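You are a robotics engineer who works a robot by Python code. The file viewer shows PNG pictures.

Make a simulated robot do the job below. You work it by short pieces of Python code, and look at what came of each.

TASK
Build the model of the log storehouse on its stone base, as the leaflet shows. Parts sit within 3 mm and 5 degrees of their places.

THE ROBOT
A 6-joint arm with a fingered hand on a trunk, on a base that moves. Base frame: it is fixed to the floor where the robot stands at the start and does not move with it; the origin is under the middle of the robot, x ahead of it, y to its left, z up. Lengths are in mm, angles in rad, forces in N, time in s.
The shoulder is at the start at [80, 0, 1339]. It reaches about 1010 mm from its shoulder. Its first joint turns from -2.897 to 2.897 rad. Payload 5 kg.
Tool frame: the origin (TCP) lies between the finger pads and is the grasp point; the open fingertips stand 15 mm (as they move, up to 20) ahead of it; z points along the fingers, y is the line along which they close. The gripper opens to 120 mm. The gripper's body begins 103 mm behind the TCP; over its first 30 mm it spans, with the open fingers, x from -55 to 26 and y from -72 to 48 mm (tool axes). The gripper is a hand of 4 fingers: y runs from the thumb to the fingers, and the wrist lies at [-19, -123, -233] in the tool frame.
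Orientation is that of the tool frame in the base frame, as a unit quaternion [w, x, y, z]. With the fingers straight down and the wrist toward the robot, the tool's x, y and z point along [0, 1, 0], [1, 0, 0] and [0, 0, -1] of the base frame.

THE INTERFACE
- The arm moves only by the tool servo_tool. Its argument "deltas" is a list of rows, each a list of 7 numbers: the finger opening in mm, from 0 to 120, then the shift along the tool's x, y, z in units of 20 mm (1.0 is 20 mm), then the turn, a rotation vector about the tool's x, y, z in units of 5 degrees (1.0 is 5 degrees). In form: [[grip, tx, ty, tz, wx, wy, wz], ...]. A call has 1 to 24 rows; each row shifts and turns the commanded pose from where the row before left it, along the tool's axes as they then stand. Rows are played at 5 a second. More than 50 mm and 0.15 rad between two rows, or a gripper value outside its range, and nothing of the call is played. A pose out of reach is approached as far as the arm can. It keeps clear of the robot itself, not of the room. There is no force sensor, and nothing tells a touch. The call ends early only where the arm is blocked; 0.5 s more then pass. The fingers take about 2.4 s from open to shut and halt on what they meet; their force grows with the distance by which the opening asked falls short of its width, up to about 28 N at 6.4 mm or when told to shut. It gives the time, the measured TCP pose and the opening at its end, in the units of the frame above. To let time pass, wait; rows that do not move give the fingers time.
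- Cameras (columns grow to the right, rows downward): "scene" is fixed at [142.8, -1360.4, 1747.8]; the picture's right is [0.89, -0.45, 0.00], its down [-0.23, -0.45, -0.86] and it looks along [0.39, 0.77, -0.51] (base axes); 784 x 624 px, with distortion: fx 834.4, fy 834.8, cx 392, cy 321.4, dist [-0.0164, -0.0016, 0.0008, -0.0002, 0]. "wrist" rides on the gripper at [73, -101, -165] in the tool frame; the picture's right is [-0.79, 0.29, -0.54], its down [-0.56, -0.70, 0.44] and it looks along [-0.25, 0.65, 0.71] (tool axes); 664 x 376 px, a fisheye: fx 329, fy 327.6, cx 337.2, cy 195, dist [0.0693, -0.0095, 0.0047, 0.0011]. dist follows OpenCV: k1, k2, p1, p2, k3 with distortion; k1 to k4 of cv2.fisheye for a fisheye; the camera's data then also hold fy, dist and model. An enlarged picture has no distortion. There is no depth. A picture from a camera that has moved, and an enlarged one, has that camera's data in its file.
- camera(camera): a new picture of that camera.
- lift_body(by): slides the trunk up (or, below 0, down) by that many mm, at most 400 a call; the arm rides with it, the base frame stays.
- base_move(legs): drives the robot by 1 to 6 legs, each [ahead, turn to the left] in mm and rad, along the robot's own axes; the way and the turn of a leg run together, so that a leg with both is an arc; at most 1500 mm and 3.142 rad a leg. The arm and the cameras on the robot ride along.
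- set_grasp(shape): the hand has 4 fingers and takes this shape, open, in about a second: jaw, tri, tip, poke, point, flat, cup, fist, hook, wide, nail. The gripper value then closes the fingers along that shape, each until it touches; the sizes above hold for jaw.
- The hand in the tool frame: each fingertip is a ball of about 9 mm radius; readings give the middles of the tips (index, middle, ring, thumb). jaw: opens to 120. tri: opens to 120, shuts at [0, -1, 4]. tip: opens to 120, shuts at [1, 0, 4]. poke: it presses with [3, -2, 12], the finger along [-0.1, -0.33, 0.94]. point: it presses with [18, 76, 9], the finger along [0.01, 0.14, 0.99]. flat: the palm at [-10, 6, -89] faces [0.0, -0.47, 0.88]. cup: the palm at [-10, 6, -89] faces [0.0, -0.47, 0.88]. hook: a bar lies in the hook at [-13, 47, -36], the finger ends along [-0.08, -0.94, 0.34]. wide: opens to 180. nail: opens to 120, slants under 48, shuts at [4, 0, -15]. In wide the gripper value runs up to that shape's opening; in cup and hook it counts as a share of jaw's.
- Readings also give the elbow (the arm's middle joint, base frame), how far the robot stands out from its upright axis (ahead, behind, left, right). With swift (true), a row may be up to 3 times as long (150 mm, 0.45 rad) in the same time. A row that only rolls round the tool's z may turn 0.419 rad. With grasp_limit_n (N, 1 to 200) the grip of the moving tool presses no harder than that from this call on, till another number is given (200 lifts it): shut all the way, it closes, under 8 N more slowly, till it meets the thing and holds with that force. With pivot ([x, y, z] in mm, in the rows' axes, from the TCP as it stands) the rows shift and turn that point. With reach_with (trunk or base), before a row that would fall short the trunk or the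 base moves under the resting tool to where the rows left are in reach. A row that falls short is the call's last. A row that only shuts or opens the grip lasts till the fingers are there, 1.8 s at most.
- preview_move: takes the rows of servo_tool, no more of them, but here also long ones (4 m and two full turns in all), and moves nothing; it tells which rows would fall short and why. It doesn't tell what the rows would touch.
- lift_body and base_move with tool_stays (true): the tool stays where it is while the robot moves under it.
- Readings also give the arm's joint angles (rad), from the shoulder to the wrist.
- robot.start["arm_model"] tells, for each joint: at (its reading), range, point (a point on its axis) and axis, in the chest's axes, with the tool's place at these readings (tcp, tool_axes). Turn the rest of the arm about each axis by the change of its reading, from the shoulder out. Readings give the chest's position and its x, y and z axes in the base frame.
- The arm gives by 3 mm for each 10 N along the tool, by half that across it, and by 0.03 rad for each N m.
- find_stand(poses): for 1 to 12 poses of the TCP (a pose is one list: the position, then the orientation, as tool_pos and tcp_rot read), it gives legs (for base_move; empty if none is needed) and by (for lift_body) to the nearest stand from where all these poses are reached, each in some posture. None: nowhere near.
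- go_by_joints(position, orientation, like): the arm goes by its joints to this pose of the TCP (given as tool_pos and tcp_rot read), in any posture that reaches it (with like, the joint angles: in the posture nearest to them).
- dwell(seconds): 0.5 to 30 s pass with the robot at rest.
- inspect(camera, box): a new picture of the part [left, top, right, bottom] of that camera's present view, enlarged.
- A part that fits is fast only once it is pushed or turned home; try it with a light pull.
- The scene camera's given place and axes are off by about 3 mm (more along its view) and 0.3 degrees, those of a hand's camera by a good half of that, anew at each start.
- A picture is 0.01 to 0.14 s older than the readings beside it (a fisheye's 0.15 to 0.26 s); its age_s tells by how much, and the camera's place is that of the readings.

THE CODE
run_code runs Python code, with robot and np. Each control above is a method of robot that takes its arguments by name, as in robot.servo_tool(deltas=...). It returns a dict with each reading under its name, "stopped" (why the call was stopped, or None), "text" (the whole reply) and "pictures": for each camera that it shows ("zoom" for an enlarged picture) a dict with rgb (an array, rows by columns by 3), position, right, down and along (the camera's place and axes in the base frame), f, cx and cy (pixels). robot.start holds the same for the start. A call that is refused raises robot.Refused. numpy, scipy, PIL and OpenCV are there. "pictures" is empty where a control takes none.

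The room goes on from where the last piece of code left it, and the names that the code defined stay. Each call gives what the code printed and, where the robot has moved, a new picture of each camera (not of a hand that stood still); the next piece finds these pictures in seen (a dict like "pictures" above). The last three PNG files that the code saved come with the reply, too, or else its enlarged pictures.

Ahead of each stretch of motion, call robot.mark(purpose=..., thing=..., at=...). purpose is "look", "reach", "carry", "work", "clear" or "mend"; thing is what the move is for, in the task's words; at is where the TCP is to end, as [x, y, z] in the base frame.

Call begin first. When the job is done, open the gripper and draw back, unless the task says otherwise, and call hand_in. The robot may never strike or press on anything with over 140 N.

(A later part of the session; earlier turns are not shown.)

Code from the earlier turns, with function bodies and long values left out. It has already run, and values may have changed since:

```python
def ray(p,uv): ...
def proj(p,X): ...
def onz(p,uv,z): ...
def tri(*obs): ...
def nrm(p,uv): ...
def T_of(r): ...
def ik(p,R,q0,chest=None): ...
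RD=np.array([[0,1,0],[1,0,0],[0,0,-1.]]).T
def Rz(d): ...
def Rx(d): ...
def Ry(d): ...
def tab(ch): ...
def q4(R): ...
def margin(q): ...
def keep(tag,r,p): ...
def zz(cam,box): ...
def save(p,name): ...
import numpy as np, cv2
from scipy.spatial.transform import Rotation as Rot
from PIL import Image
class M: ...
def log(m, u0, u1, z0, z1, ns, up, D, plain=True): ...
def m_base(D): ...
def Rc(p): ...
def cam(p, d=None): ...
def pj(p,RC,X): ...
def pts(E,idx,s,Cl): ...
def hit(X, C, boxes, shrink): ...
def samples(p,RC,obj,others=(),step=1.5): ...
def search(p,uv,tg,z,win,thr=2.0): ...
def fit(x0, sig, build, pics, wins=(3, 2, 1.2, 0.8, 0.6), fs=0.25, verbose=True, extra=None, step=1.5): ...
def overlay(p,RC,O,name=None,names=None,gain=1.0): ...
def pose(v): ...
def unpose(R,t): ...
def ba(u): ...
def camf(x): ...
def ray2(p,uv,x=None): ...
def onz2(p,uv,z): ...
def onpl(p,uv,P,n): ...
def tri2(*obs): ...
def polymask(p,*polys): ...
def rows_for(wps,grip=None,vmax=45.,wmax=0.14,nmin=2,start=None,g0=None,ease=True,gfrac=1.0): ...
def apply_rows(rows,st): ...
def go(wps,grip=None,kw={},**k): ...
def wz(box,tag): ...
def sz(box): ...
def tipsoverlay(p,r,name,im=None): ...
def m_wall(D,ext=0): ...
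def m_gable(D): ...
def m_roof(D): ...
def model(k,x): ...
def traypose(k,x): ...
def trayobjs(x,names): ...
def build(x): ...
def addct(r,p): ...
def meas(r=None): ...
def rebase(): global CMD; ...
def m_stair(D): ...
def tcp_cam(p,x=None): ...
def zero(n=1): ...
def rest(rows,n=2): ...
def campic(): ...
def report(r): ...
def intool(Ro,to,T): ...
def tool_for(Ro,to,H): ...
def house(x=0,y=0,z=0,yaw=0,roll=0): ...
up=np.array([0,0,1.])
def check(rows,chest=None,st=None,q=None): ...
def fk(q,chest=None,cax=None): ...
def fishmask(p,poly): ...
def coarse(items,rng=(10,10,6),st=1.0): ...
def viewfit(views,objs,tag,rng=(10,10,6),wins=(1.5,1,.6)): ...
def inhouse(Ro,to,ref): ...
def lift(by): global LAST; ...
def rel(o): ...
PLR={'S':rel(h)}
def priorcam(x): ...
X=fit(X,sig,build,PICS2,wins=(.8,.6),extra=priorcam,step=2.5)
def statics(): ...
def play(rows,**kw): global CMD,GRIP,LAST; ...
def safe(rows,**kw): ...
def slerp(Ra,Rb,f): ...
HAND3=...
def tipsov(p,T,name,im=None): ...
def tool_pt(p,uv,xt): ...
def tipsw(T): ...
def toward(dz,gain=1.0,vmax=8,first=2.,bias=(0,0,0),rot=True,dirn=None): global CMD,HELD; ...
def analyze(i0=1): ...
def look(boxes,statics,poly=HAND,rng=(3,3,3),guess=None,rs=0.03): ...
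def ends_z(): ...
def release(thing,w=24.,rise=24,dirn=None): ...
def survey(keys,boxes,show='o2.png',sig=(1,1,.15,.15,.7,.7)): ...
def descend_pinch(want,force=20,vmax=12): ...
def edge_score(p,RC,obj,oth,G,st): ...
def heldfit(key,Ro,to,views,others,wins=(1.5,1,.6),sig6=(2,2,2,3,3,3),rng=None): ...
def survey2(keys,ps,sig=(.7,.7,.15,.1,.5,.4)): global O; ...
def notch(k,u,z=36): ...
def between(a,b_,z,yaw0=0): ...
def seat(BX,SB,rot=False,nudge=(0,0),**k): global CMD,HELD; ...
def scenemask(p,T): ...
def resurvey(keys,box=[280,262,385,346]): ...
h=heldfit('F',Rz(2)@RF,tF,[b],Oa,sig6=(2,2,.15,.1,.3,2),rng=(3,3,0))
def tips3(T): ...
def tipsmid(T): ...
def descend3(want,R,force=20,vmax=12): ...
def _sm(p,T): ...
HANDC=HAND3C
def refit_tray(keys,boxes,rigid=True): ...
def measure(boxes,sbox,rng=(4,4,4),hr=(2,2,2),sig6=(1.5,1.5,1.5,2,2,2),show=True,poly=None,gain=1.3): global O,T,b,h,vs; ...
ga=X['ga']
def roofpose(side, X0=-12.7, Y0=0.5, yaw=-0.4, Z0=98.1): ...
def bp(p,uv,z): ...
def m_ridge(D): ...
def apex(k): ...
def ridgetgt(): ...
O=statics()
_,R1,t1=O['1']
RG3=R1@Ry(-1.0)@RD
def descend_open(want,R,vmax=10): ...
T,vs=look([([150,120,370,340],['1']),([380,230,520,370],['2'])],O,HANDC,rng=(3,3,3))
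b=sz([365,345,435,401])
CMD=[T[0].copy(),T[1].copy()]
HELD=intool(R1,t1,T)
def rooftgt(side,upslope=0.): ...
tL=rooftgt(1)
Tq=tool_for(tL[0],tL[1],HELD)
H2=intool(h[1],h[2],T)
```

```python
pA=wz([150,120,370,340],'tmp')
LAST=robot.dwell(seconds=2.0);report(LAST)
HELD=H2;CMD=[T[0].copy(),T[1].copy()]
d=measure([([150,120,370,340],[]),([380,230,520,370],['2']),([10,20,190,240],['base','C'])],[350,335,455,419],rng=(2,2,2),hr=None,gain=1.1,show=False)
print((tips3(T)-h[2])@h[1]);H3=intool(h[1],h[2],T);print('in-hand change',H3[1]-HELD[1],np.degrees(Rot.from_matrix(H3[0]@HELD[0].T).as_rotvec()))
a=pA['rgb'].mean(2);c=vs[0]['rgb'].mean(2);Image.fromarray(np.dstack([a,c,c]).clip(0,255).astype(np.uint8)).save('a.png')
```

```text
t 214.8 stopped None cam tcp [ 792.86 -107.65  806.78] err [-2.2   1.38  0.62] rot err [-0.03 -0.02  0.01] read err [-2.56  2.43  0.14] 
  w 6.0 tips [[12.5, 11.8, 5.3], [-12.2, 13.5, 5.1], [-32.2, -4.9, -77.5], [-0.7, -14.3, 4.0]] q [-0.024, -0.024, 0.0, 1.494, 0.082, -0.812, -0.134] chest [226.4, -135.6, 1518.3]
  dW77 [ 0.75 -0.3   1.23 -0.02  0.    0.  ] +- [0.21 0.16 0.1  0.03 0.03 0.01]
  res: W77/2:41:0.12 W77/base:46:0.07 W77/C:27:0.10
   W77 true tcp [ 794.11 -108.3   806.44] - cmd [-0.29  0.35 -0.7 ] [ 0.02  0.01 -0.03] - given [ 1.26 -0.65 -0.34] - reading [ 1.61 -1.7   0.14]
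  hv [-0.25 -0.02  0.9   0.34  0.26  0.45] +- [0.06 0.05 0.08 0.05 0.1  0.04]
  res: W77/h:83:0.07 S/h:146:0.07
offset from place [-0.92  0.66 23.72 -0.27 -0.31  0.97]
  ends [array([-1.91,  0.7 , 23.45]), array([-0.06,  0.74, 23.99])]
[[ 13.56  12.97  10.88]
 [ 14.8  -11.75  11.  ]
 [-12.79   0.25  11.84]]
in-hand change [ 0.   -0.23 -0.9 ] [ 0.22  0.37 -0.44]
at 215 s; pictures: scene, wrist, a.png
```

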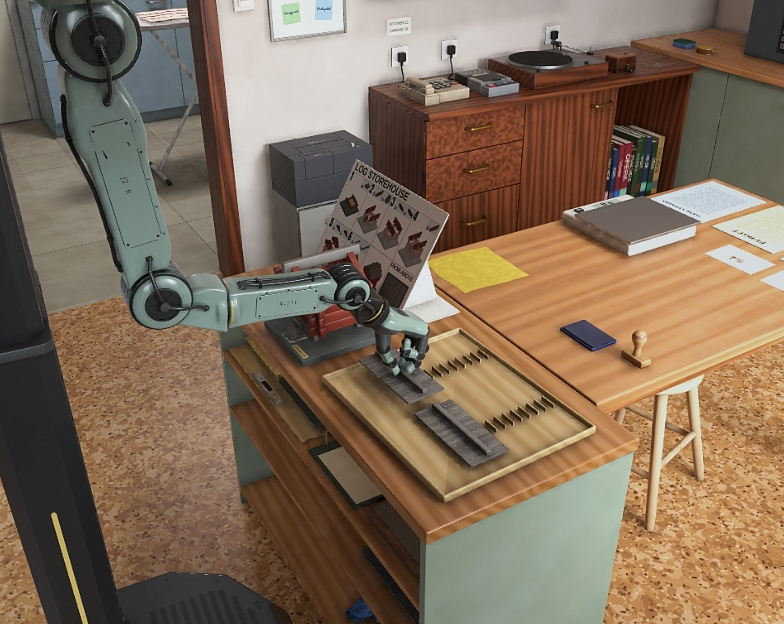

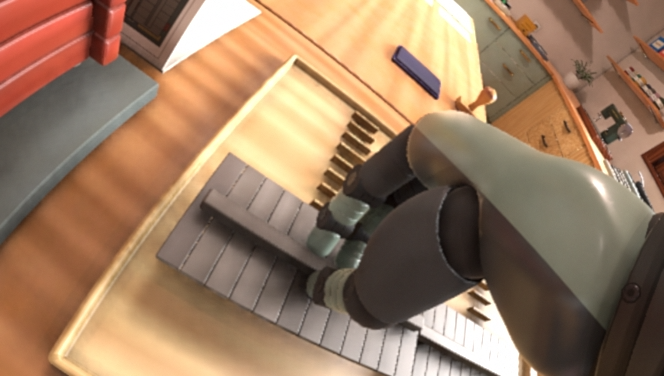

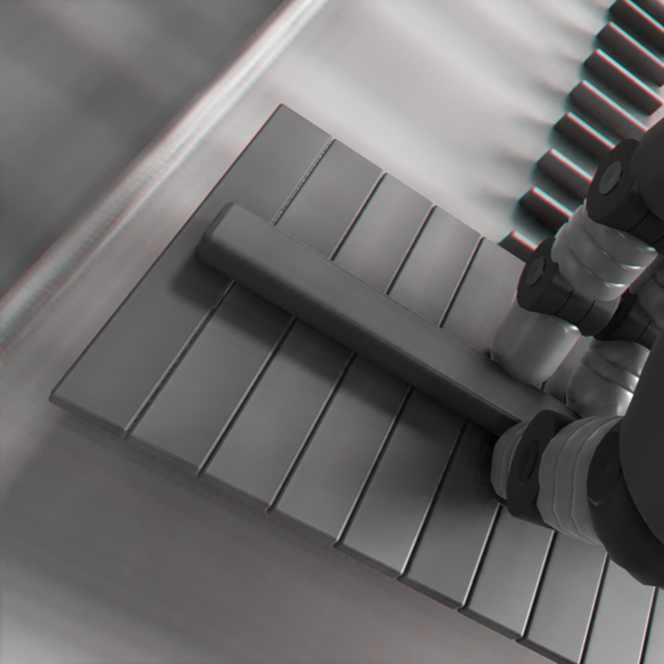

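```python
CMD=[T[0].copy(),T[1].copy()];HELD=intool(h[1],h[2],T)
tgt=rooftgt(1);nL=tgt[0][:,2]
Tq=tool_for(tgt[0],tgt[1],HELD)
def pp(x,y,z,yaw,roll):
    Rh,th=house(x,y,z);return tool_for(Rh@Rx(roll)@Rz(yaw),th,HELD)
w=[pp(12,-258,130,22,0),pp(0,-150,218,58,0),pp(-12,-40,232,84,-6),pp(-12.7,35,218,90,-24),(Tq[0]+nL*44+up*6,Tq[1]),(Tq[0]+nL*28,Tq[1])]
rows=rest(rows_for(w,vmax=36,wmax=.12))
# clearance of the panel against the house along the path
def cloud_panel():
    a=[[x,y,z] for x in np.linspace(-44,44,9) for y in np.linspace(-93,93,25) for z in (0,-10.8)];return np.array(a)
def clearance(Pw,keys):
    best=(1e9,None)
    for k in keys:
        m_,R_,t_=O[k];Q_=(Pw-t_)@R_
        for lo_,hi_ in m_.b:
            dd=np.linalg.norm(np.maximum(np.maximum(lo_-Q_,Q_-hi_),0),axis=1).min()
            if dd<best[0]: best=(round(float(dd),1),k)
    return best
st=CMD;out=[]
for r_ in rows:
    st=apply_rows([r_],st);out.append(clearance(cloud_panel()@(st[1]@HELD[0]).T+st[0]+st[1]@HELD[1],'QDHBF'))
print(out);print(len(rows),check(rows))
```

```text
[(103.0, 'H'), (80.0, 'H'), (71.0, 'H'), (65.0, 'H'), (61.5, 'H'), (57.5, 'D'), (54.5, 'D'), (58.4, 'D'), (58.3, 'D'), (43.7, 'Q'), (29.8, 'Q'), (24.9, 'Q'), (27.6, 'Q'), (21.7, 'Q'), (22.1, 'Q'), (27.8, 'Q'), (30.9, 'Q'), (24.6, 'D'), (14.2, 'D'), (14.2, 'D'), (14.2, 'D')]
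21 [np.float64(1.03), np.float64(0.93), np.float64(0.85), np.float64(0.77), np.float64(0.69), np.float64(0.62), np.float64(0.54), np.float64(0.47), np.float64(0.4), np.float64(0.36), np.float64(0.32), np.float64(0.28), np.float64(0.25), np.float64(0.23), np.float64(0.22), np.float64(0.22), np.float64(0.27), np.float64(0.31), np.float64(0.33), np.float64(0.33), np.float64(0.33)]
at 215 s; pictures: none, as the robot has not moved
```

```python
safe(rows)
BXL=[([140,130,370,360],['D','Q','B','base']),([120,230,270,376],['D','Q','F','E']),([250,240,450,376],['Q','H'])]
SBL=[262,215,372,303]
b=sz(SBL)
```

```text
21 rows, margins [1.03, 0.93, 0.85, 0.77, 0.69, 0.62, 0.54, 0.47, 0.4, 0.36, 0.32, 0.28, 0.25, 0.23, 0.22, 0.22, 0.27, 0.31, 0.33, 0.33, 0.33]
t 219.1 stopped None cam tcp [731.72 241.1  956.28] err [-3.56 -0.13 -1.52] rot err [0.21 0.3  0.15] read err [-1.38 -0.03 -0.69] 
  w 6.0 tips [[12.5, 11.8, 5.3], [-12.2, 13.5, 5.1], [-32.2, -4.9, -77.5], [-0.7, -14.3, 4.0]] q [-0.763, 0.592, 0.0, 1.141, 0.056, -1.688, -0.89] chest [226.2, -134.2, 1519.4]
at 219 s; pictures: scene, wrist, 716_zoom.png
```

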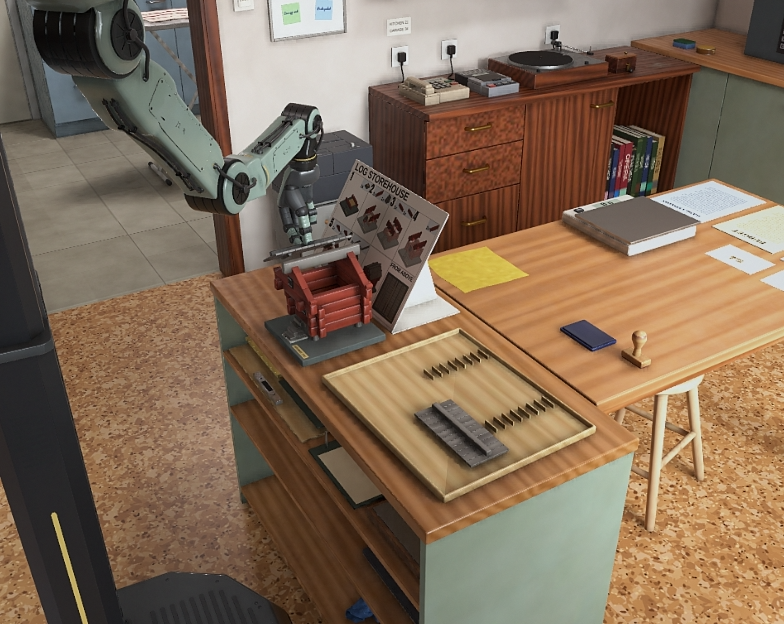

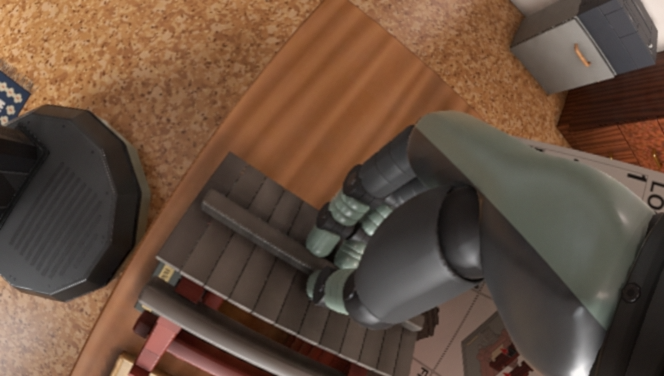

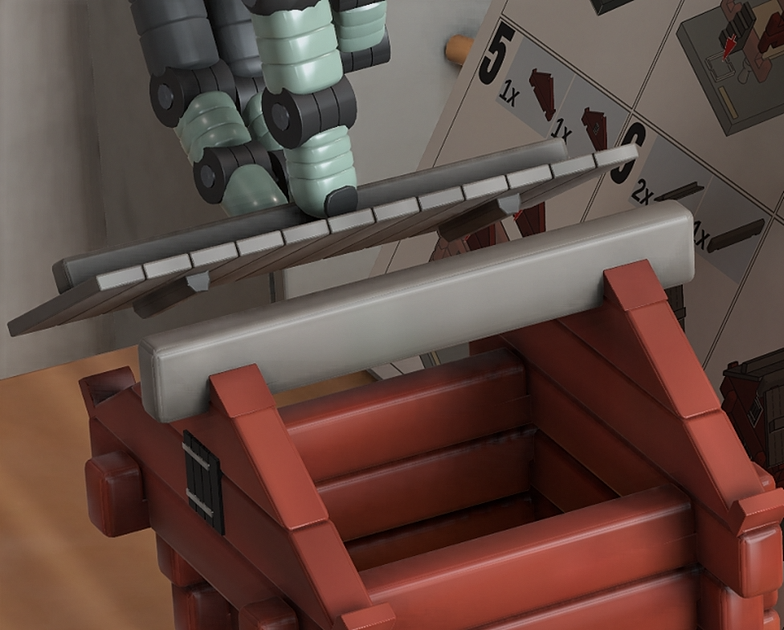

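```python
BXL=[([120,130,350,360],['D','Q','base']),([100,240,260,376],['D','Q','F','E']),([230,260,450,376],['Q','H','F'])]
d=measure(BXL,SBL,rng=(5,4,4),hr=(2,2,2),gain=1.15)
print('along normal/slope', (h[2]-tgt[1])@tgt[0])
overlay(vs[1],camf(X)(vs[1]),O,'o3.png',gain=1.2)
```

```text
dW78 [ 1.14  1.72 -0.38 -0.03  0.06  0.01] +- [0.11 0.1  0.15 0.02 0.02 0.02]
  res: W78/D:84:0.13 W78/Q:57:0.24 W78/base:24:0.12 W78/D:108:0.11 W78/Q:43:0.28 W78/F:45:0.07 W78/E:4:0.14 W78/Q:23:0.40 W78/H:11:0.12
   W78 true tcp [733.73 240.36 957.08] - cmd [-1.54 -0.87 -0.72] [0.23 0.24 0.13] - given [ 2.02 -0.74  0.8 ] - reading [-0.17 -0.84 -0.02]
  hv [-0.17  0.45 -0.4   1.06  0.39 -0.03] +- [0.04 0.06 0.06 0.09 0.05 0.06]
  res: W78/h:87:0.10 S/h:168:0.11
offset from place [-1.5  14.77 21.64  1.33  0.52  0.11]
  ends [array([-1.42, 14.43, 22.3 ]), array([-1.42, 14.65, 21.29])]
along normal/slope [ 0.29  1.56 26.2 ]
at 219 s; pictures: o1.png, o2.png, o3.png
```

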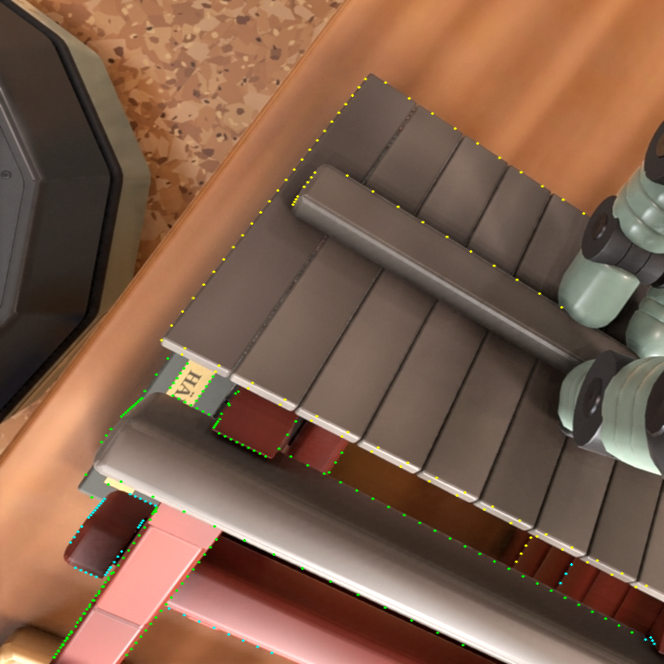

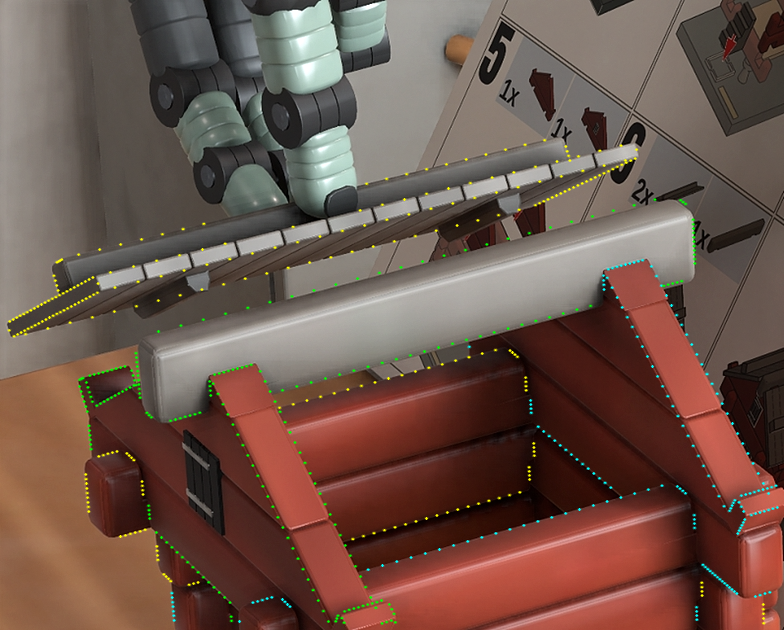

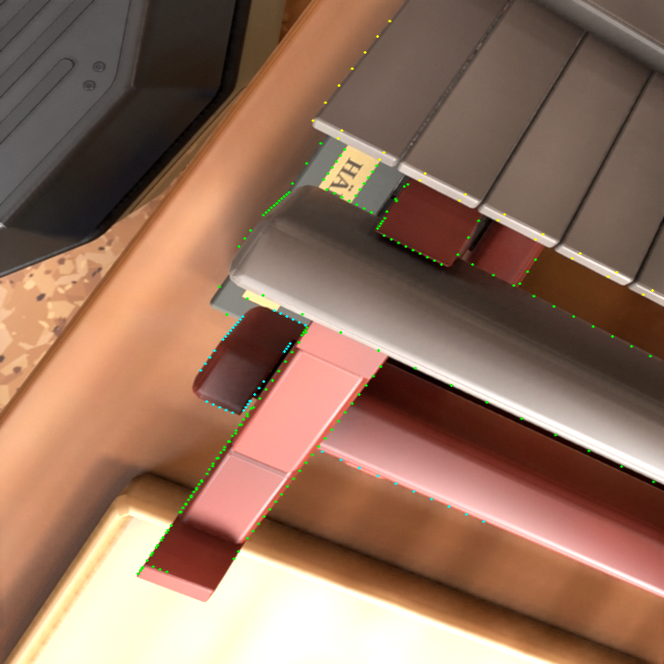

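```python
survey2(['Q'],vs+[b],sig=(.7,.7,1,.7,1,.5));survey2(['D','H'],vs+[b])
Rp,tp=h[1],h[2]
def ray(p,uv):
    R,C=camf(X)(p);d_=R.T@np.array([(uv[0]-p['cx'])/p['f'],(uv[1]-p['cy'])/p['f'],1]);return Rp.T@(C-tp),Rp.T@d_
for uv in [(188,277),(210,272),(196,292),(207,289),(499,200),(521,195),(505,214),(516,211),(135,305),(141,318),(152,316),(438,228),(445,241)]:
    C_,d_=ray(b,uv);print(uv,[np.round(C_+d_*(x_-C_[0])/d_[0],1) for x_ in ((-38,-35,-32) if uv[0] in (188,210,196,207,499,521,505,516) else (32,35,38))])
q1=sz([276,242,306,266]);q2=sz([318,232,348,256])
```

```text
Q at [-12.6    0.27 163.14] angles [89.71 -0.53  0.01]
  D at [-80.34   0.69  98.34] angles [-0.25 -0.07 -0.05]
  H at [54.37  0.37 98.26] angles [-0.56  0.04 -0.04]
(188, 277) [array([-38. ,  62. ,  -6.7]), array([-35. ,  60.8,  -6.5]), array([-32. ,  59.6,  -6.2])]
(210, 272) [array([-38. ,  54.6,  -6.9]), array([-35. ,  53.4,  -6.6]), array([-32. ,  52.3,  -6.4])]
(196, 292) [array([-38. ,  60.8, -11.7]), array([-35. ,  59.7, -11.5]), array([-32. ,  58.5, -11.3])]
(207, 289) [array([-38. ,  57.1, -11.7]), array([-35. ,  55.9, -11.4]), array([-32. ,  54.8, -11.2])]
(499, 200) [array([-38. , -44.8,  -7. ]), array([-35. , -46.2,  -6.7]), array([-32. , -47.5,  -6.5])]
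(521, 195) [array([-38. , -52.5,  -7.1]), array([-35. , -53.9,  -6.9]), array([-32. , -55.3,  -6.6])]
(505, 214) [array([-38. , -45.4, -11.7]), array([-35. , -46.8, -11.4]), array([-32. , -48.2, -11.2])]
(516, 211) [array([-38. , -49.3, -11.6]), array([-35. , -50.7, -11.3]), array([-32. , -52.1, -11.1])]
(135, 305) [array([32. , 54.3, -5.5]), array([35. , 53.2, -5.2]), array([38., 52., -5.])]
(141, 318) [array([32. , 53.6, -9.9]), array([35. , 52.5, -9.7]), array([38. , 51.3, -9.4])]
(152, 316) [array([ 32. ,  49.9, -10.1]), array([35. , 48.7, -9.9]), array([38. , 47.6, -9.7])]
(438, 228) [array([ 32. , -53.1,  -5.2]), array([ 35. , -54.4,  -5. ]), array([ 38. , -55.7,  -4.7])]
(445, 241) [array([ 32. , -54.2,  -9.8]), array([ 35. , -55.5,  -9.6]), array([ 38. , -56.8,  -9.4])]
at 219 s; pictures: 722_zoom.png, 723_zoom.png
```

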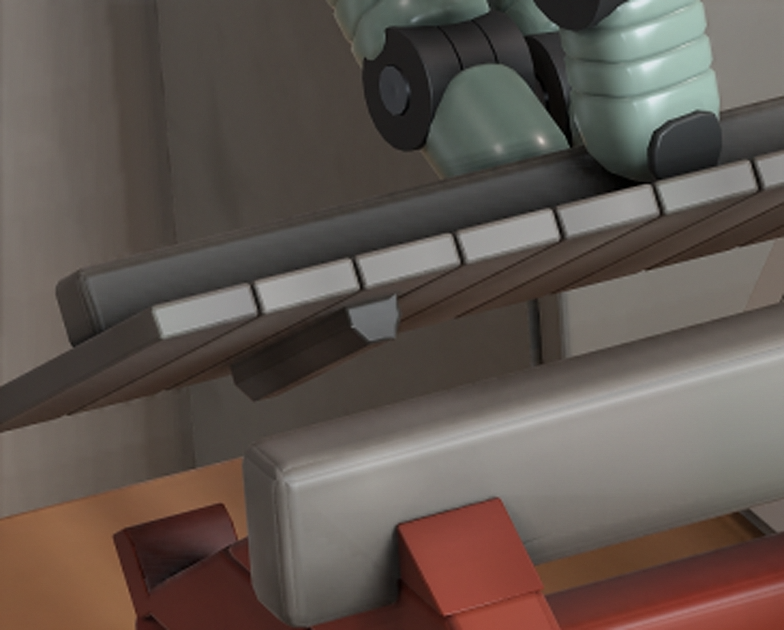

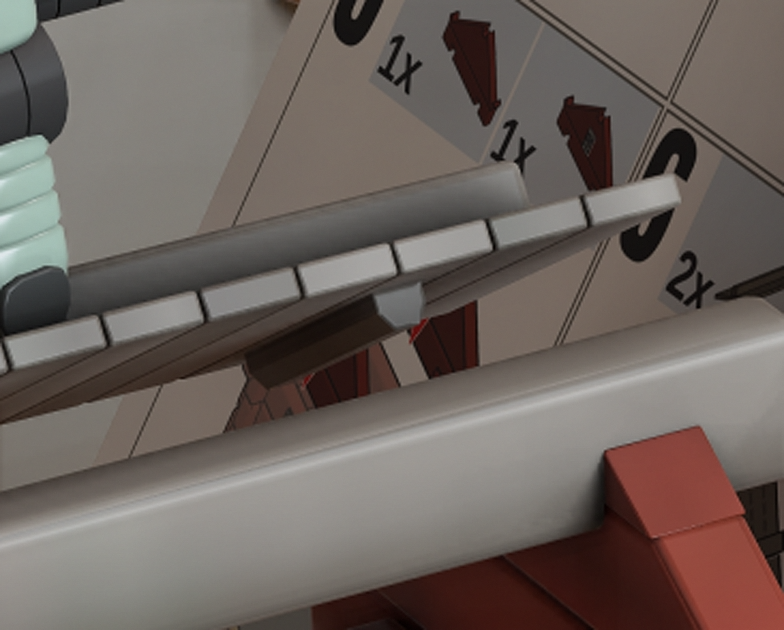

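```python
def rmeasure(BX,SB,**k):
    d=measure(BX,SB,gain=1.15,**k)
    loc=lambda x,y:(h[2]+h[1]@[x,y,0]-tgt[1]-tgt[0]@[x,y,0])@tgt[0]
    print('slope frame (x local, y local, normal):',loc(0,0),' corners',[np.round(loc(x,y),1).tolist() for x in (-43,43) for y in (-67,67)])
    return loc(0,0)
def slopeb(side,u): return u*np.array([0,-side*np.cos(np.radians(ga)),np.sin(np.radians(ga))])
tgt=rooftgt(1);nL=tgt[0][:,2]
toward(11,vmax=6,first=4,bias=slopeb(1,1.8),dirn=nL)
e=rmeasure(BXL,SBL,rng=(2,2,2),hr=None,sig6=(1,1,1,1.5,1,1))
```

```text
t 220.4 stopped None cam tcp [732.75 230.04 943.7 ] err [-3.   -0.56 -1.76] rot err [-0.1   0.39  0.09] read err [-0.35  1.51  0.84] 
  w 6.0 tips [[12.5, 11.8, 5.3], [-12.2, 13.5, 5.1], [-32.2, -4.9, -77.5], [-0.7, -14.3, 4.0]] q [-0.759, 0.583, 0.0, 1.121, 0.033, -1.669, -0.897] chest [226.2, -135.6, 1520.3]
  dW79 [ 2.85  0.34 -0.56 -0.03  0.03  0.01] +- [0.11 0.09 0.13 0.02 0.02 0.02]
  res: W79/D:99:0.10 W79/Q:58:0.12 W79/base:10:0.45 W79/D:116:0.09 W79/Q:41:0.08 W79/F:42:0.15 W79/Q:27:0.19 W79/H:8:0.05
   W79 true tcp [735.1  231.35 945.12] - cmd [-0.65  0.76 -0.34] [-0.09  0.35  0.08] - given [2.35 1.32 1.42] - reading [-0.3  -0.75 -1.18]
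  hv [ 0.04  0.07 -0.06  0.15 -0.15  0.15] +- [0.05 0.07 0.08 0.1  0.06 0.07]
  res: W79/h:87:0.14 S/h:131:0.15
offset from place [-0.6   5.46  9.76  0.07  0.19  0.23]
  ends [array([-0.59,  5.23,  9.95]), array([-0.6 ,  5.67,  9.58])]
slope frame (x local, y local, normal): [-0.87  0.61 11.15]  corners [[-0.5, 0.4, 11.1], [-1.2, 0.4, 11.1], [-0.5, 0.8, 11.2], [-1.2, 0.8, 11.2]]
at 220 s; pictures: scene, wrist, o1.png, o2.png
```

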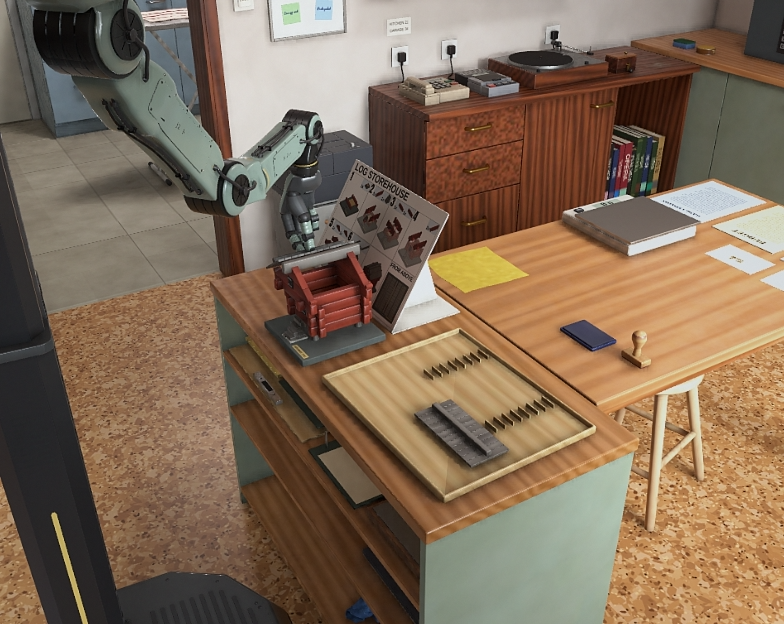

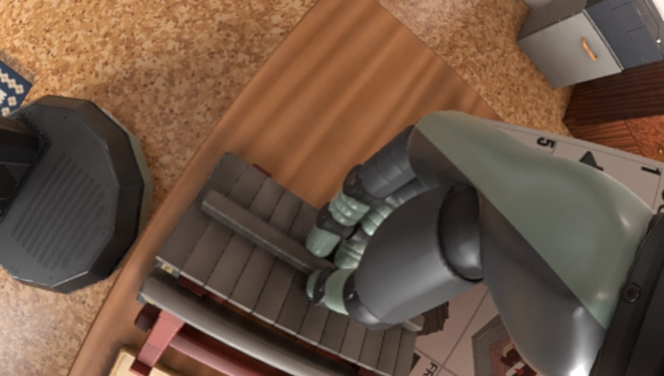

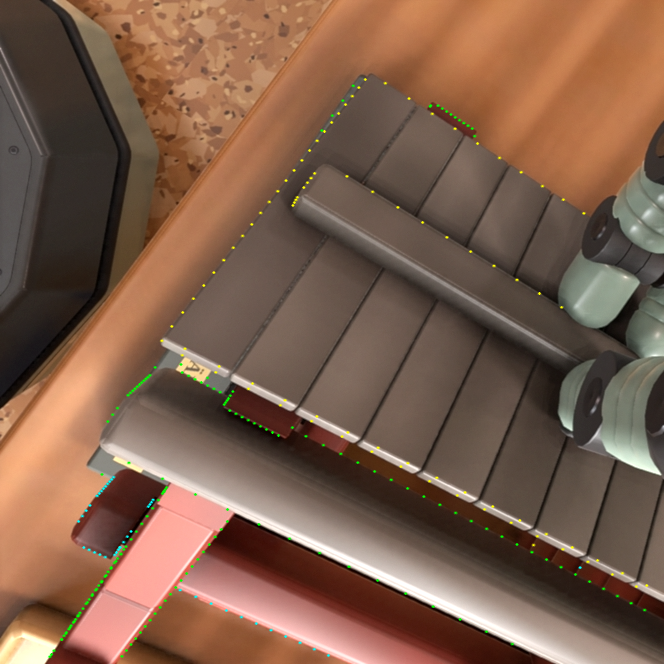

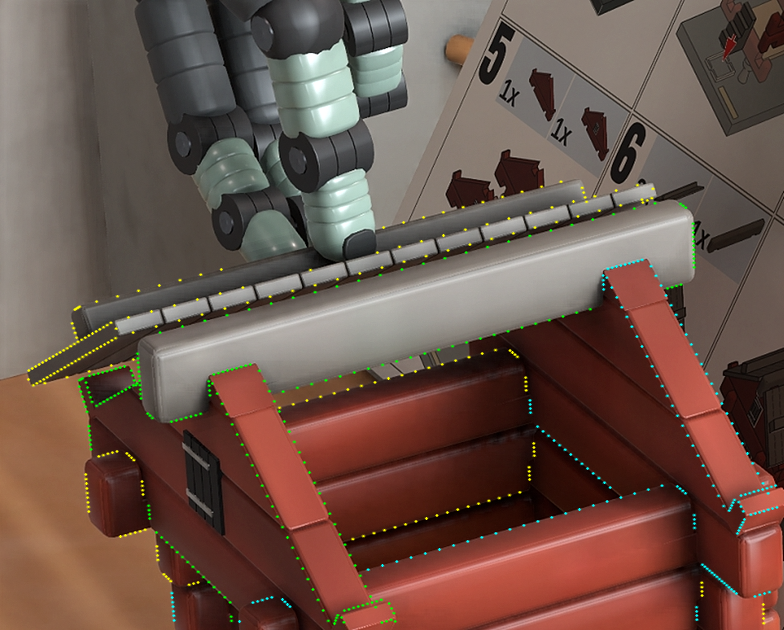

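```python
toward(3.0,vmax=3.,first=.8,bias=slopeb(1,1.7),dirn=nL,rot=False)
e=rmeasure(BXL,SBL,rng=(2,2,2),hr=None,sig6=(1,1,1,1.5,1,1))
```

```text
t 221.6 stopped None cam tcp [734.39 226.81 937.96] err [-1.73  0.61 -0.84] rot err [ 0.08 -0.09 -0.05] read err [ 0.68  1.49 -0.1 ] 
  w 6.0 tips [[12.5, 11.8, 5.3], [-12.2, 13.5, 5.1], [-32.2, -4.9, -77.5], [-0.7, -14.3, 4.0]] q [-0.752, 0.574, 0.0, 1.119, 0.033, -1.658, -0.904] chest [226.3, -135.7, 1520.3]
  dW80 [ 1.24  1.28 -0.54 -0.02  0.01 -0.04] +- [0.1  0.09 0.11 0.02 0.02 0.02]
  res: W80/D:102:0.08 W80/Q:43:0.08 W80/base:22:0.28 W80/D:101:0.10 W80/Q:25:0.07 W80/F:47:0.11 W80/Q:24:0.16 W80/H:9:0.19
   W80 true tcp [736.06 226.44 938.92] - cmd [-0.06  0.23  0.12] [ 0.06 -0.12 -0.02] - given [ 1.68 -0.38  0.95] - reading [-0.74 -1.26  0.22]
  hv [ 0.07  0.22  0.04 -0.08  0.32  0.27] +- [0.05 0.08 0.09 0.14 0.07 0.07]
  res: W80/h:87:0.16 S/h:76:0.11
offset from place [0.08 0.71 3.59 0.07 0.4  0.48]
  ends [array([0.1 , 0.23, 3.98]), array([0.09, 1.16, 3.22])]
slope frame (x local, y local, normal): [-1.4  -0.08  3.38]  corners [[-0.7, -0.5, 3.3], [-2.1, -0.5, 3.4], [-0.7, 0.4, 3.4], [-2.1, 0.4, 3.5]]
at 222 s; pictures: scene, wrist, o1.png, o2.png
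```

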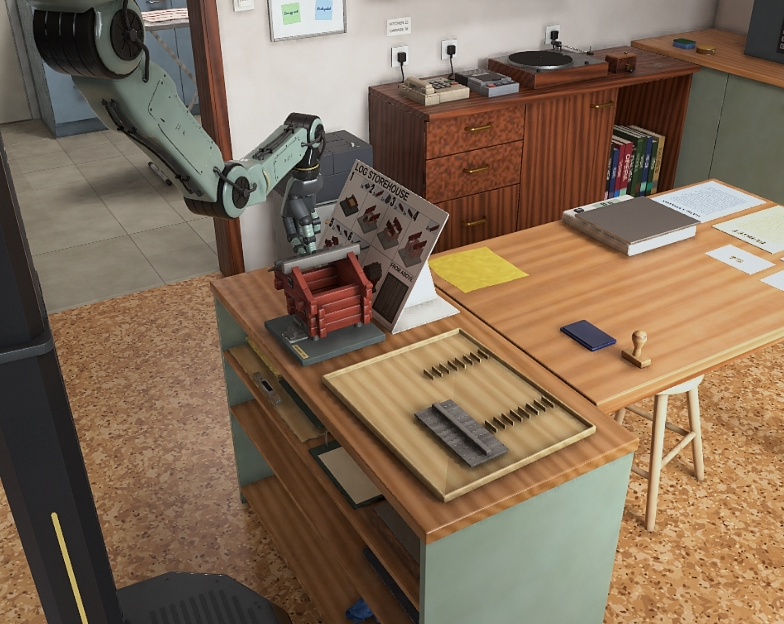

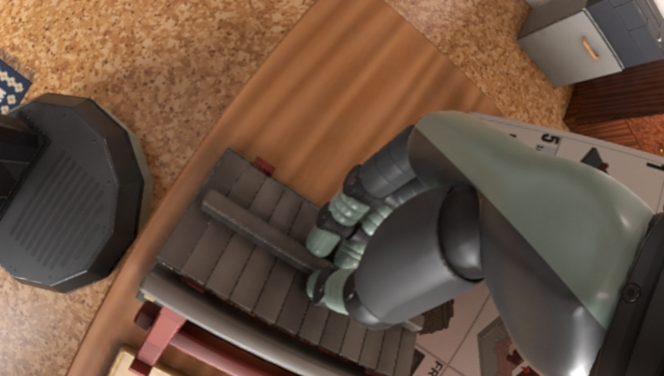

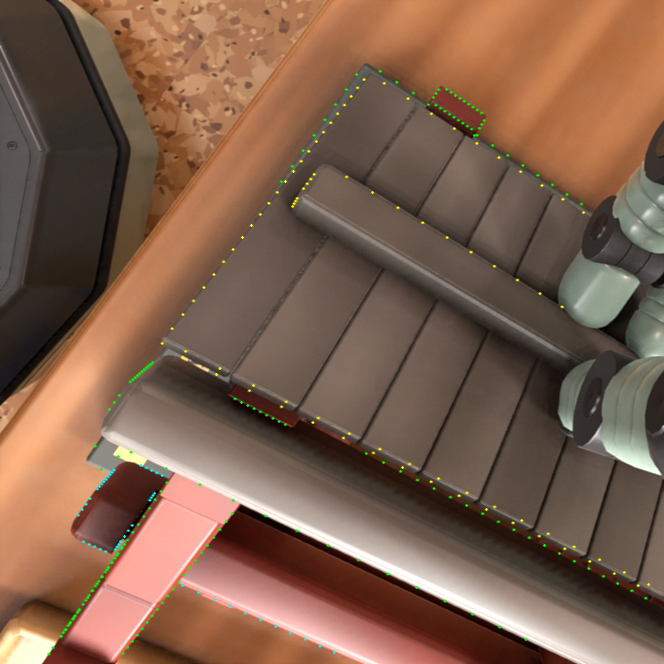

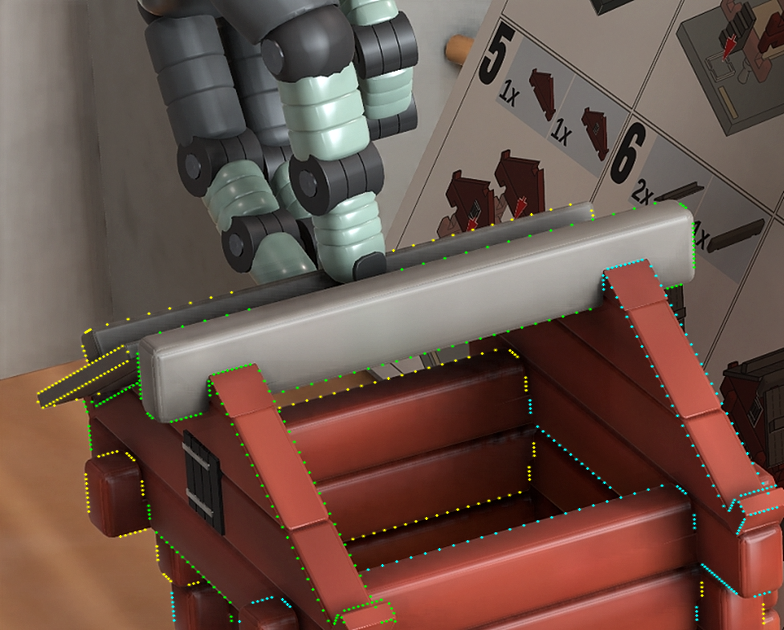

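```python
CMD=[T[0].copy(),T[1].copy()];HELD=intool(h[1],h[2],T)
play(rest(rows_for([(CMD[0]+tgt[0]@[.9,0,-(e[2]-.1)],CMD[1])],vmax=2.,ease=False)))
e=rmeasure(BXL,SBL,rng=(2,2,2),hr=None,sig6=(1,1,1,1.5,1,1))
```

```text
t 222.5 stopped None cam tcp [733.36 224.74 935.32] err [-2.78 -0.63 -0.37] rot err [-0.02  0.07 -0.  ] read err [0.95 0.03 0.81] 
  w 6.0 tips [[12.5, 11.8, 5.3], [-12.3, 12.0, 4.2], [-32.2, -4.9, -77.5], [-0.7, -14.3, 4.0]] q [-0.75, 0.571, 0.0, 1.115, 0.033, -1.653, -0.908] chest [226.0, -135.6, 1520.4]
  dW81 [ 2.33  1.59 -0.22 -0.01  0.03 -0.03] +- [0.1  0.09 0.1  0.02 0.02 0.02]
  res: W81/D:104:0.08 W81/Q:48:0.11 W81/base:24:0.29 W81/D:100:0.08 W81/Q:30:0.09 W81/F:47:0.11 W81/Q:28:0.11 W81/H:9:0.14
   W81 true tcp [736.15 224.87 936.3 ] - cmd [ 0.   -0.5   0.62] [-0.01  0.03  0.03] - given [2.79 0.13 0.98] - reading [-0.95 -0.53 -0.2 ]
  hv [-0.02  0.26  0.21  0.51 -0.05  0.17] +- [0.05 0.08 0.11 0.14 0.08 0.08]
  res: W81/h:87:0.18 S/h:77:0.12
offset from place [ 0.04 -0.6   1.19  0.56  0.34  0.68]
  ends [array([ 0.02, -1.36,  1.57]), array([ 0.02, -0.04,  0.93])]
slope frame (x local, y local, normal): [-1.16 -0.04  0.65]  corners [[-0.3, -0.6, 0.4], [-2.0, -0.6, 0.1], [-0.3, 0.5, 1.2], [-2.0, 0.5, 1.0]]
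at 223 s; pictures: scene, wrist, o1.png, o2.png
```

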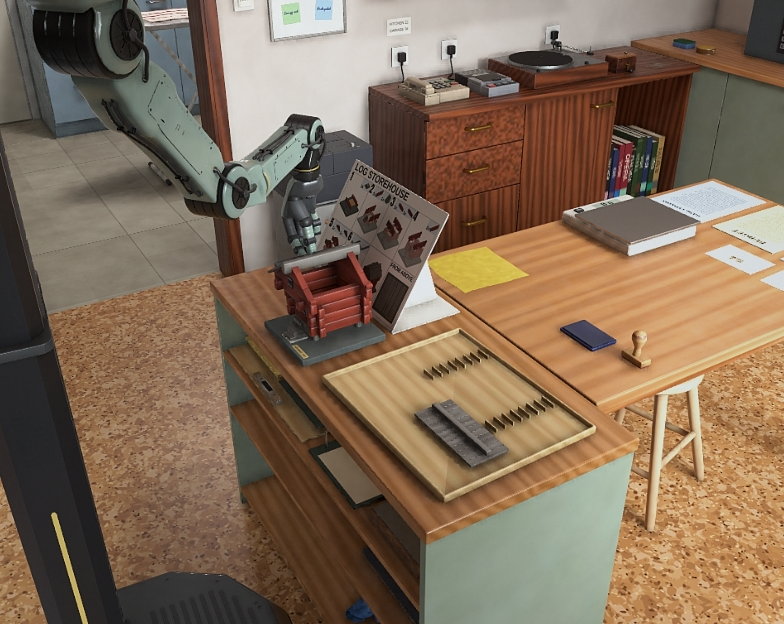

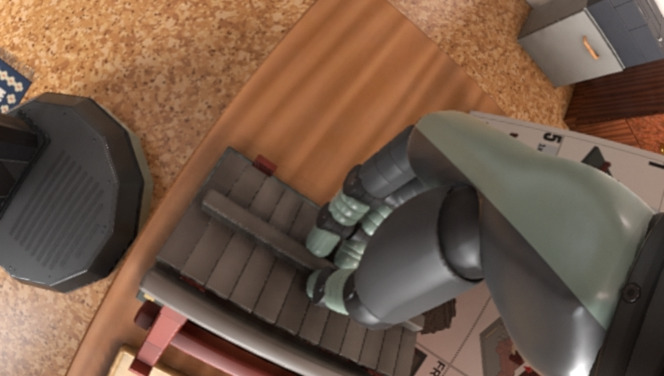

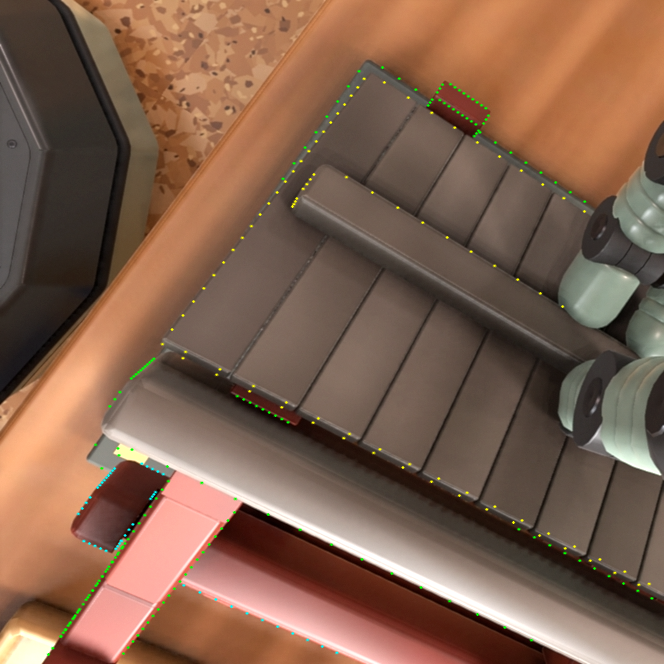

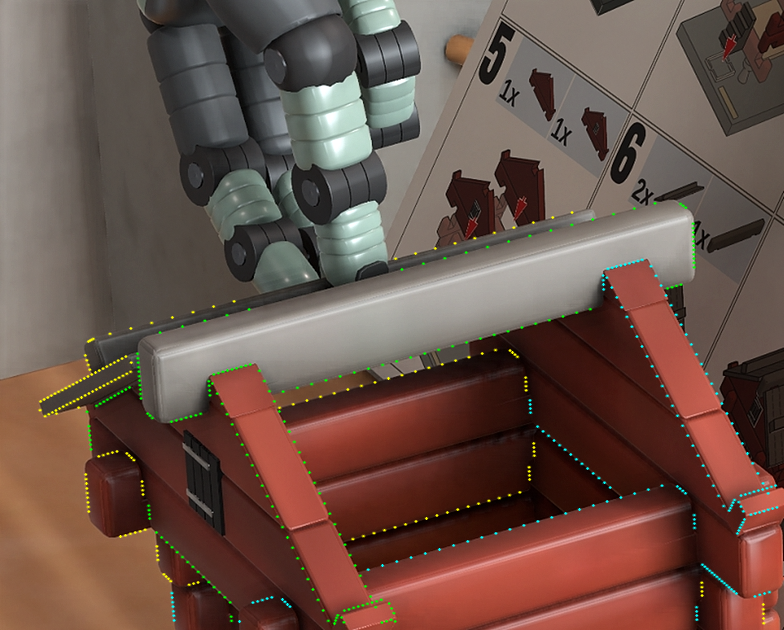

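```python
CMD=[T[0].copy(),T[1].copy()]
PLR['1']=rel(h);O=statics()
play(rest(release('roof panel',w=22.,rise=24,dirn=nL)))
T,vs=look([([120,130,350,360],['D','Q','base']),([100,240,260,376],['D','Q','F','E']),([230,260,450,376],['Q','H','F'])],O,HAND3,rng=(3,3,3))
b=sz(SBL);scenemask(b,T)
h=heldfit('1',O['1'][1],O['1'][2],[vs[0],vs[2],b],{k:v for k,v in O.items() if k!='1'},sig6=(1.5,1.5,1.5,1,1,1),rng=(1.5,1.5,1.5))
loc=lambda x,y:(h[2]+h[1]@[x,y,0]-tgt[1]-tgt[0]@[x,y,0])@tgt[0]
print(loc(0,0),[np.round(loc(x,y),1).tolist() for x in (-43,43) for y in (-67,67)])
O['1']=h;overlay(vs[0],camf(X)(vs[0]),O,'o1.png',gain=1.2);overlay(b,camf(X)(b),O,'o2.png',gain=1.2)
```

```text
t 224.8 stopped None cam tcp [732.32 237.91 953.4 ] err [-2.79 -0.22 -2.87] rot err [-0.02  0.05 -0.02] read err [ 0.38  0.06 -1.28] 
  w 22.5 tips [[10.9, 19.2, 4.8], [-11.3, 20.5, 4.8], [-32.7, -7.9, -65.9], [-0.9, -22.0, 4.7]] q [-0.77, 0.597, 0.0, 1.127, 0.033, -1.689, -0.887] chest [226.2, -135.9, 1520.3]
  dW82 [ 2.03  0.46 -1.28 -0.02  0.01 -0.05] +- [0.12 0.1  0.14 0.02 0.02 0.02]
  res: W82/D:115:0.13 W82/Q:36:0.05 W82/base:31:0.58 W82/D:109:0.13 W82/Q:25:0.08 W82/F:36:0.11 W82/Q:14:0.17 W82/H:4:0.27
   W82 true tcp [733.93 238.53 955.27] - cmd [-1.19  0.39 -1.  ] [-0.04  0.01  0.03] - given [1.6  0.61 1.87] - reading [-1.57  0.33  0.27]
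  hv [-0.04  0.36 -0.06  0.16  0.14  0.48] +- [0.05 0.04 0.09 0.13 0.07 0.05]
  res: W82/h:88:0.20 W82/h:50:0.14 S/h:84:0.19
[-0.83 -0.03  0.8 ] [[-1.1, 0.2, 0.5], [-0.5, 0.2, -0.0], [-1.2, -0.2, 1.6], [-0.5, -0.2, 1.1]]
at 225 s; pictures: scene, wrist, o1.png, o2.png
```

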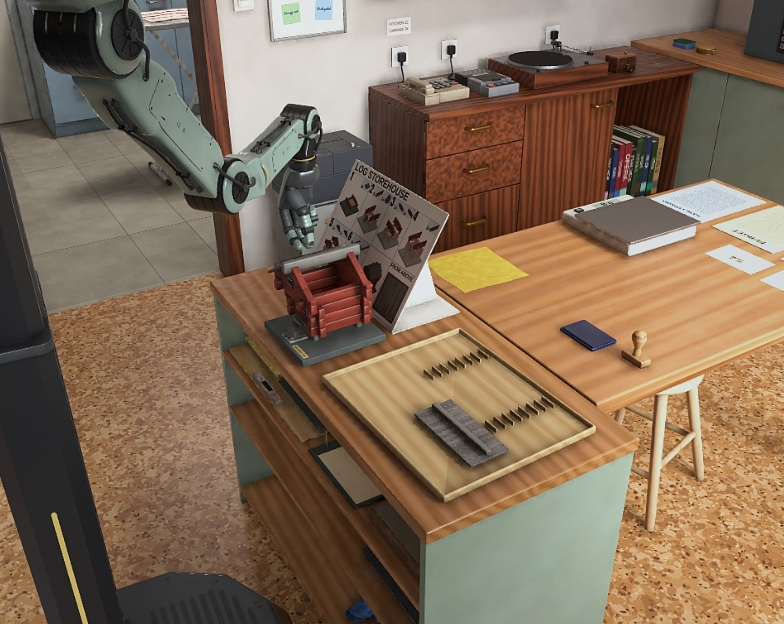

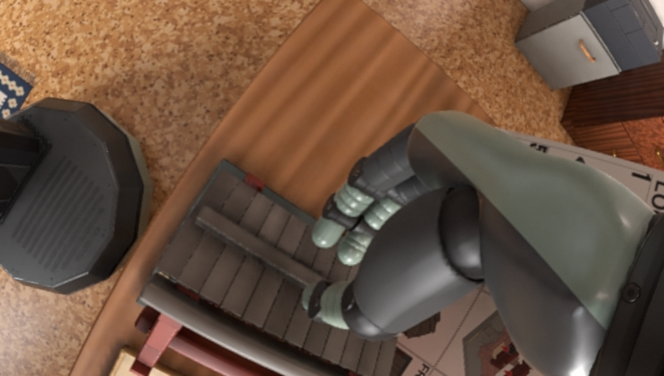

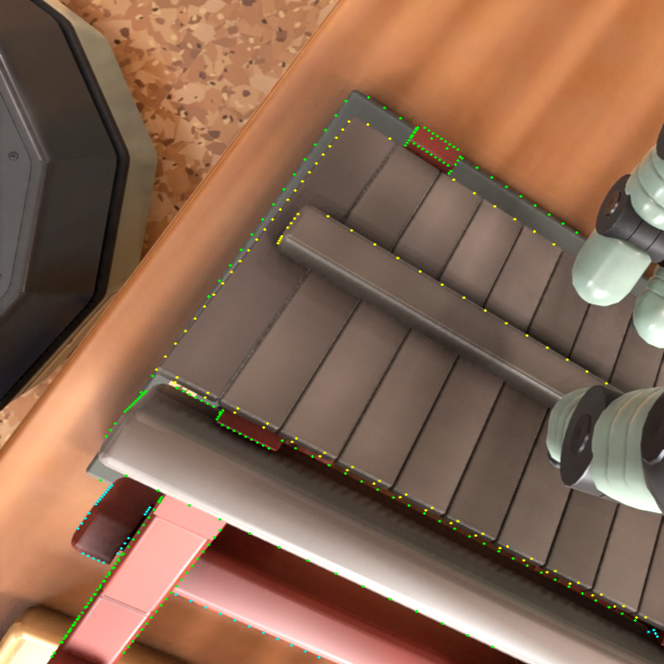

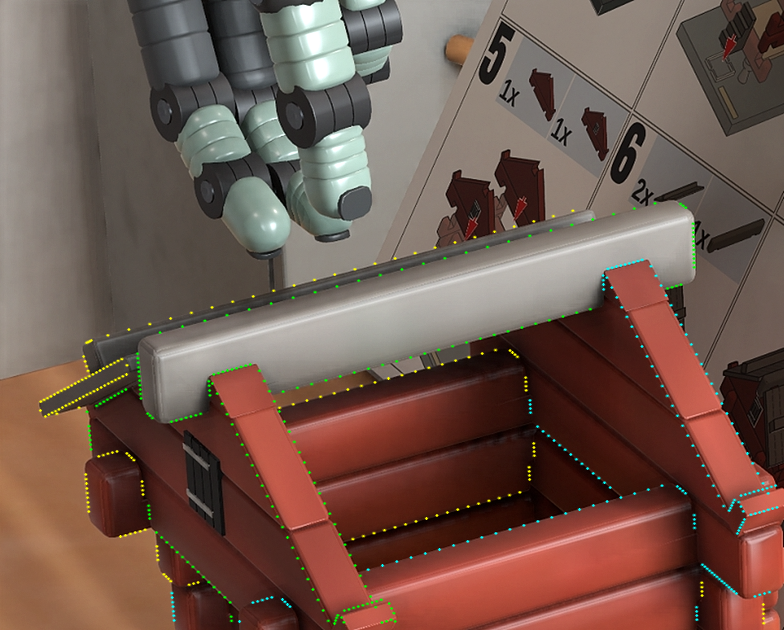

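```python
PLR['1']=rel(h);O=statics()
_,R2,t2=O['2'];RG3=R2@Ry(-0.5)@RD
hov=t2+R2@[0,0,42]
robot.mark(purpose='reach',thing='roof panel',at=(t2+up*15).tolist())
Rh=house()[0]
w=[(house(-12,50,228)[1],Rh@Rx(-20)@Rz(88)@RD),(house(-10,-20,232)[1],Rh@Rx(-5)@Rz(76)@RD),(np.array([780,-30,950.]),Rh@Rz(48)@RD),(hov+[-5,28,48],slerp(Rh@Rz(48)@RD,RG3,.9)),(hov,RG3)]
rows=rest(rows_for(w,grip=24.,vmax=44))
st=CMD;out=[]
hp=np.array([[11,20,5],[-11,20,5],[0,-22,4],[-11,40,-5],[0,-35,-20]],float)
for r_ in rows:
    st=apply_rows([r_],st);out.append(clearance(st[0]+hp@st[1].T,'QDH1')[0]-11)
print(np.round(out))
assert min(out)>8
safe(rows)
T,vs=look([([150,120,370,340],['2'])],O,HAND3,rng=(5,5,4))
overlay(vs[0],camf(X)(vs[0]),O,'o1.png',gain=1.1)
print((tips3(T)-t2)@R2, (tipsmid(T)-t2)@R2)
```

```text
[ 20.  34.  32.  26.  25.  32.  57.  65.  82. 110. 144. 181. 220. 261. 301. 337. 355. 363. 363. 363.]
20 rows, margins [0.31, 0.28, 0.29, 0.32, 0.37, 0.41, 0.45, 0.49, 0.54, 0.59, 0.64, 0.7, 0.77, 0.83, 0.9, 0.99, 0.94, 0.89, 0.89, 0.89]
t 228.8 stopped None cam tcp [ 821.34 -302.51  811.96] err [ 0.64 -0.57  3.25] rot err [-0.   -0.24 -0.17] read err [-0.59 -0.35  3.59] 
  w 22.4 tips [[10.9, 19.2, 4.8], [-10.7, 20.8, 5.4], [-32.7, -7.9, -65.9], [-0.9, -22.0, 4.7]] q [0.436, 0.164, 0.0, 1.285, 0.415, -0.913, -0.716] chest [225.9, -136.0, 1520.3]
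  dW83 [ 0.24  1.11  0.09 -0.    0.    0.  ] +- [0.21 0.14 0.32 0.03 0.03 0.03]
  res: W83/2:89:0.11
   W83 true tcp [ 820.77 -303.4   811.52] - cmd [ 0.07 -1.45  2.81] [-0.   -0.24 -0.17] - given [-0.57 -0.88 -0.43] - reading [ 0.67 -1.1  -0.78]
[[ 19.24   9.39  40.26]
 [ 20.78 -12.22  39.69]
 [-21.99  -2.29  39.83]] [-0.99 -1.85 39.9 ]
at 229 s; pictures: scene, wrist, o1.png
```

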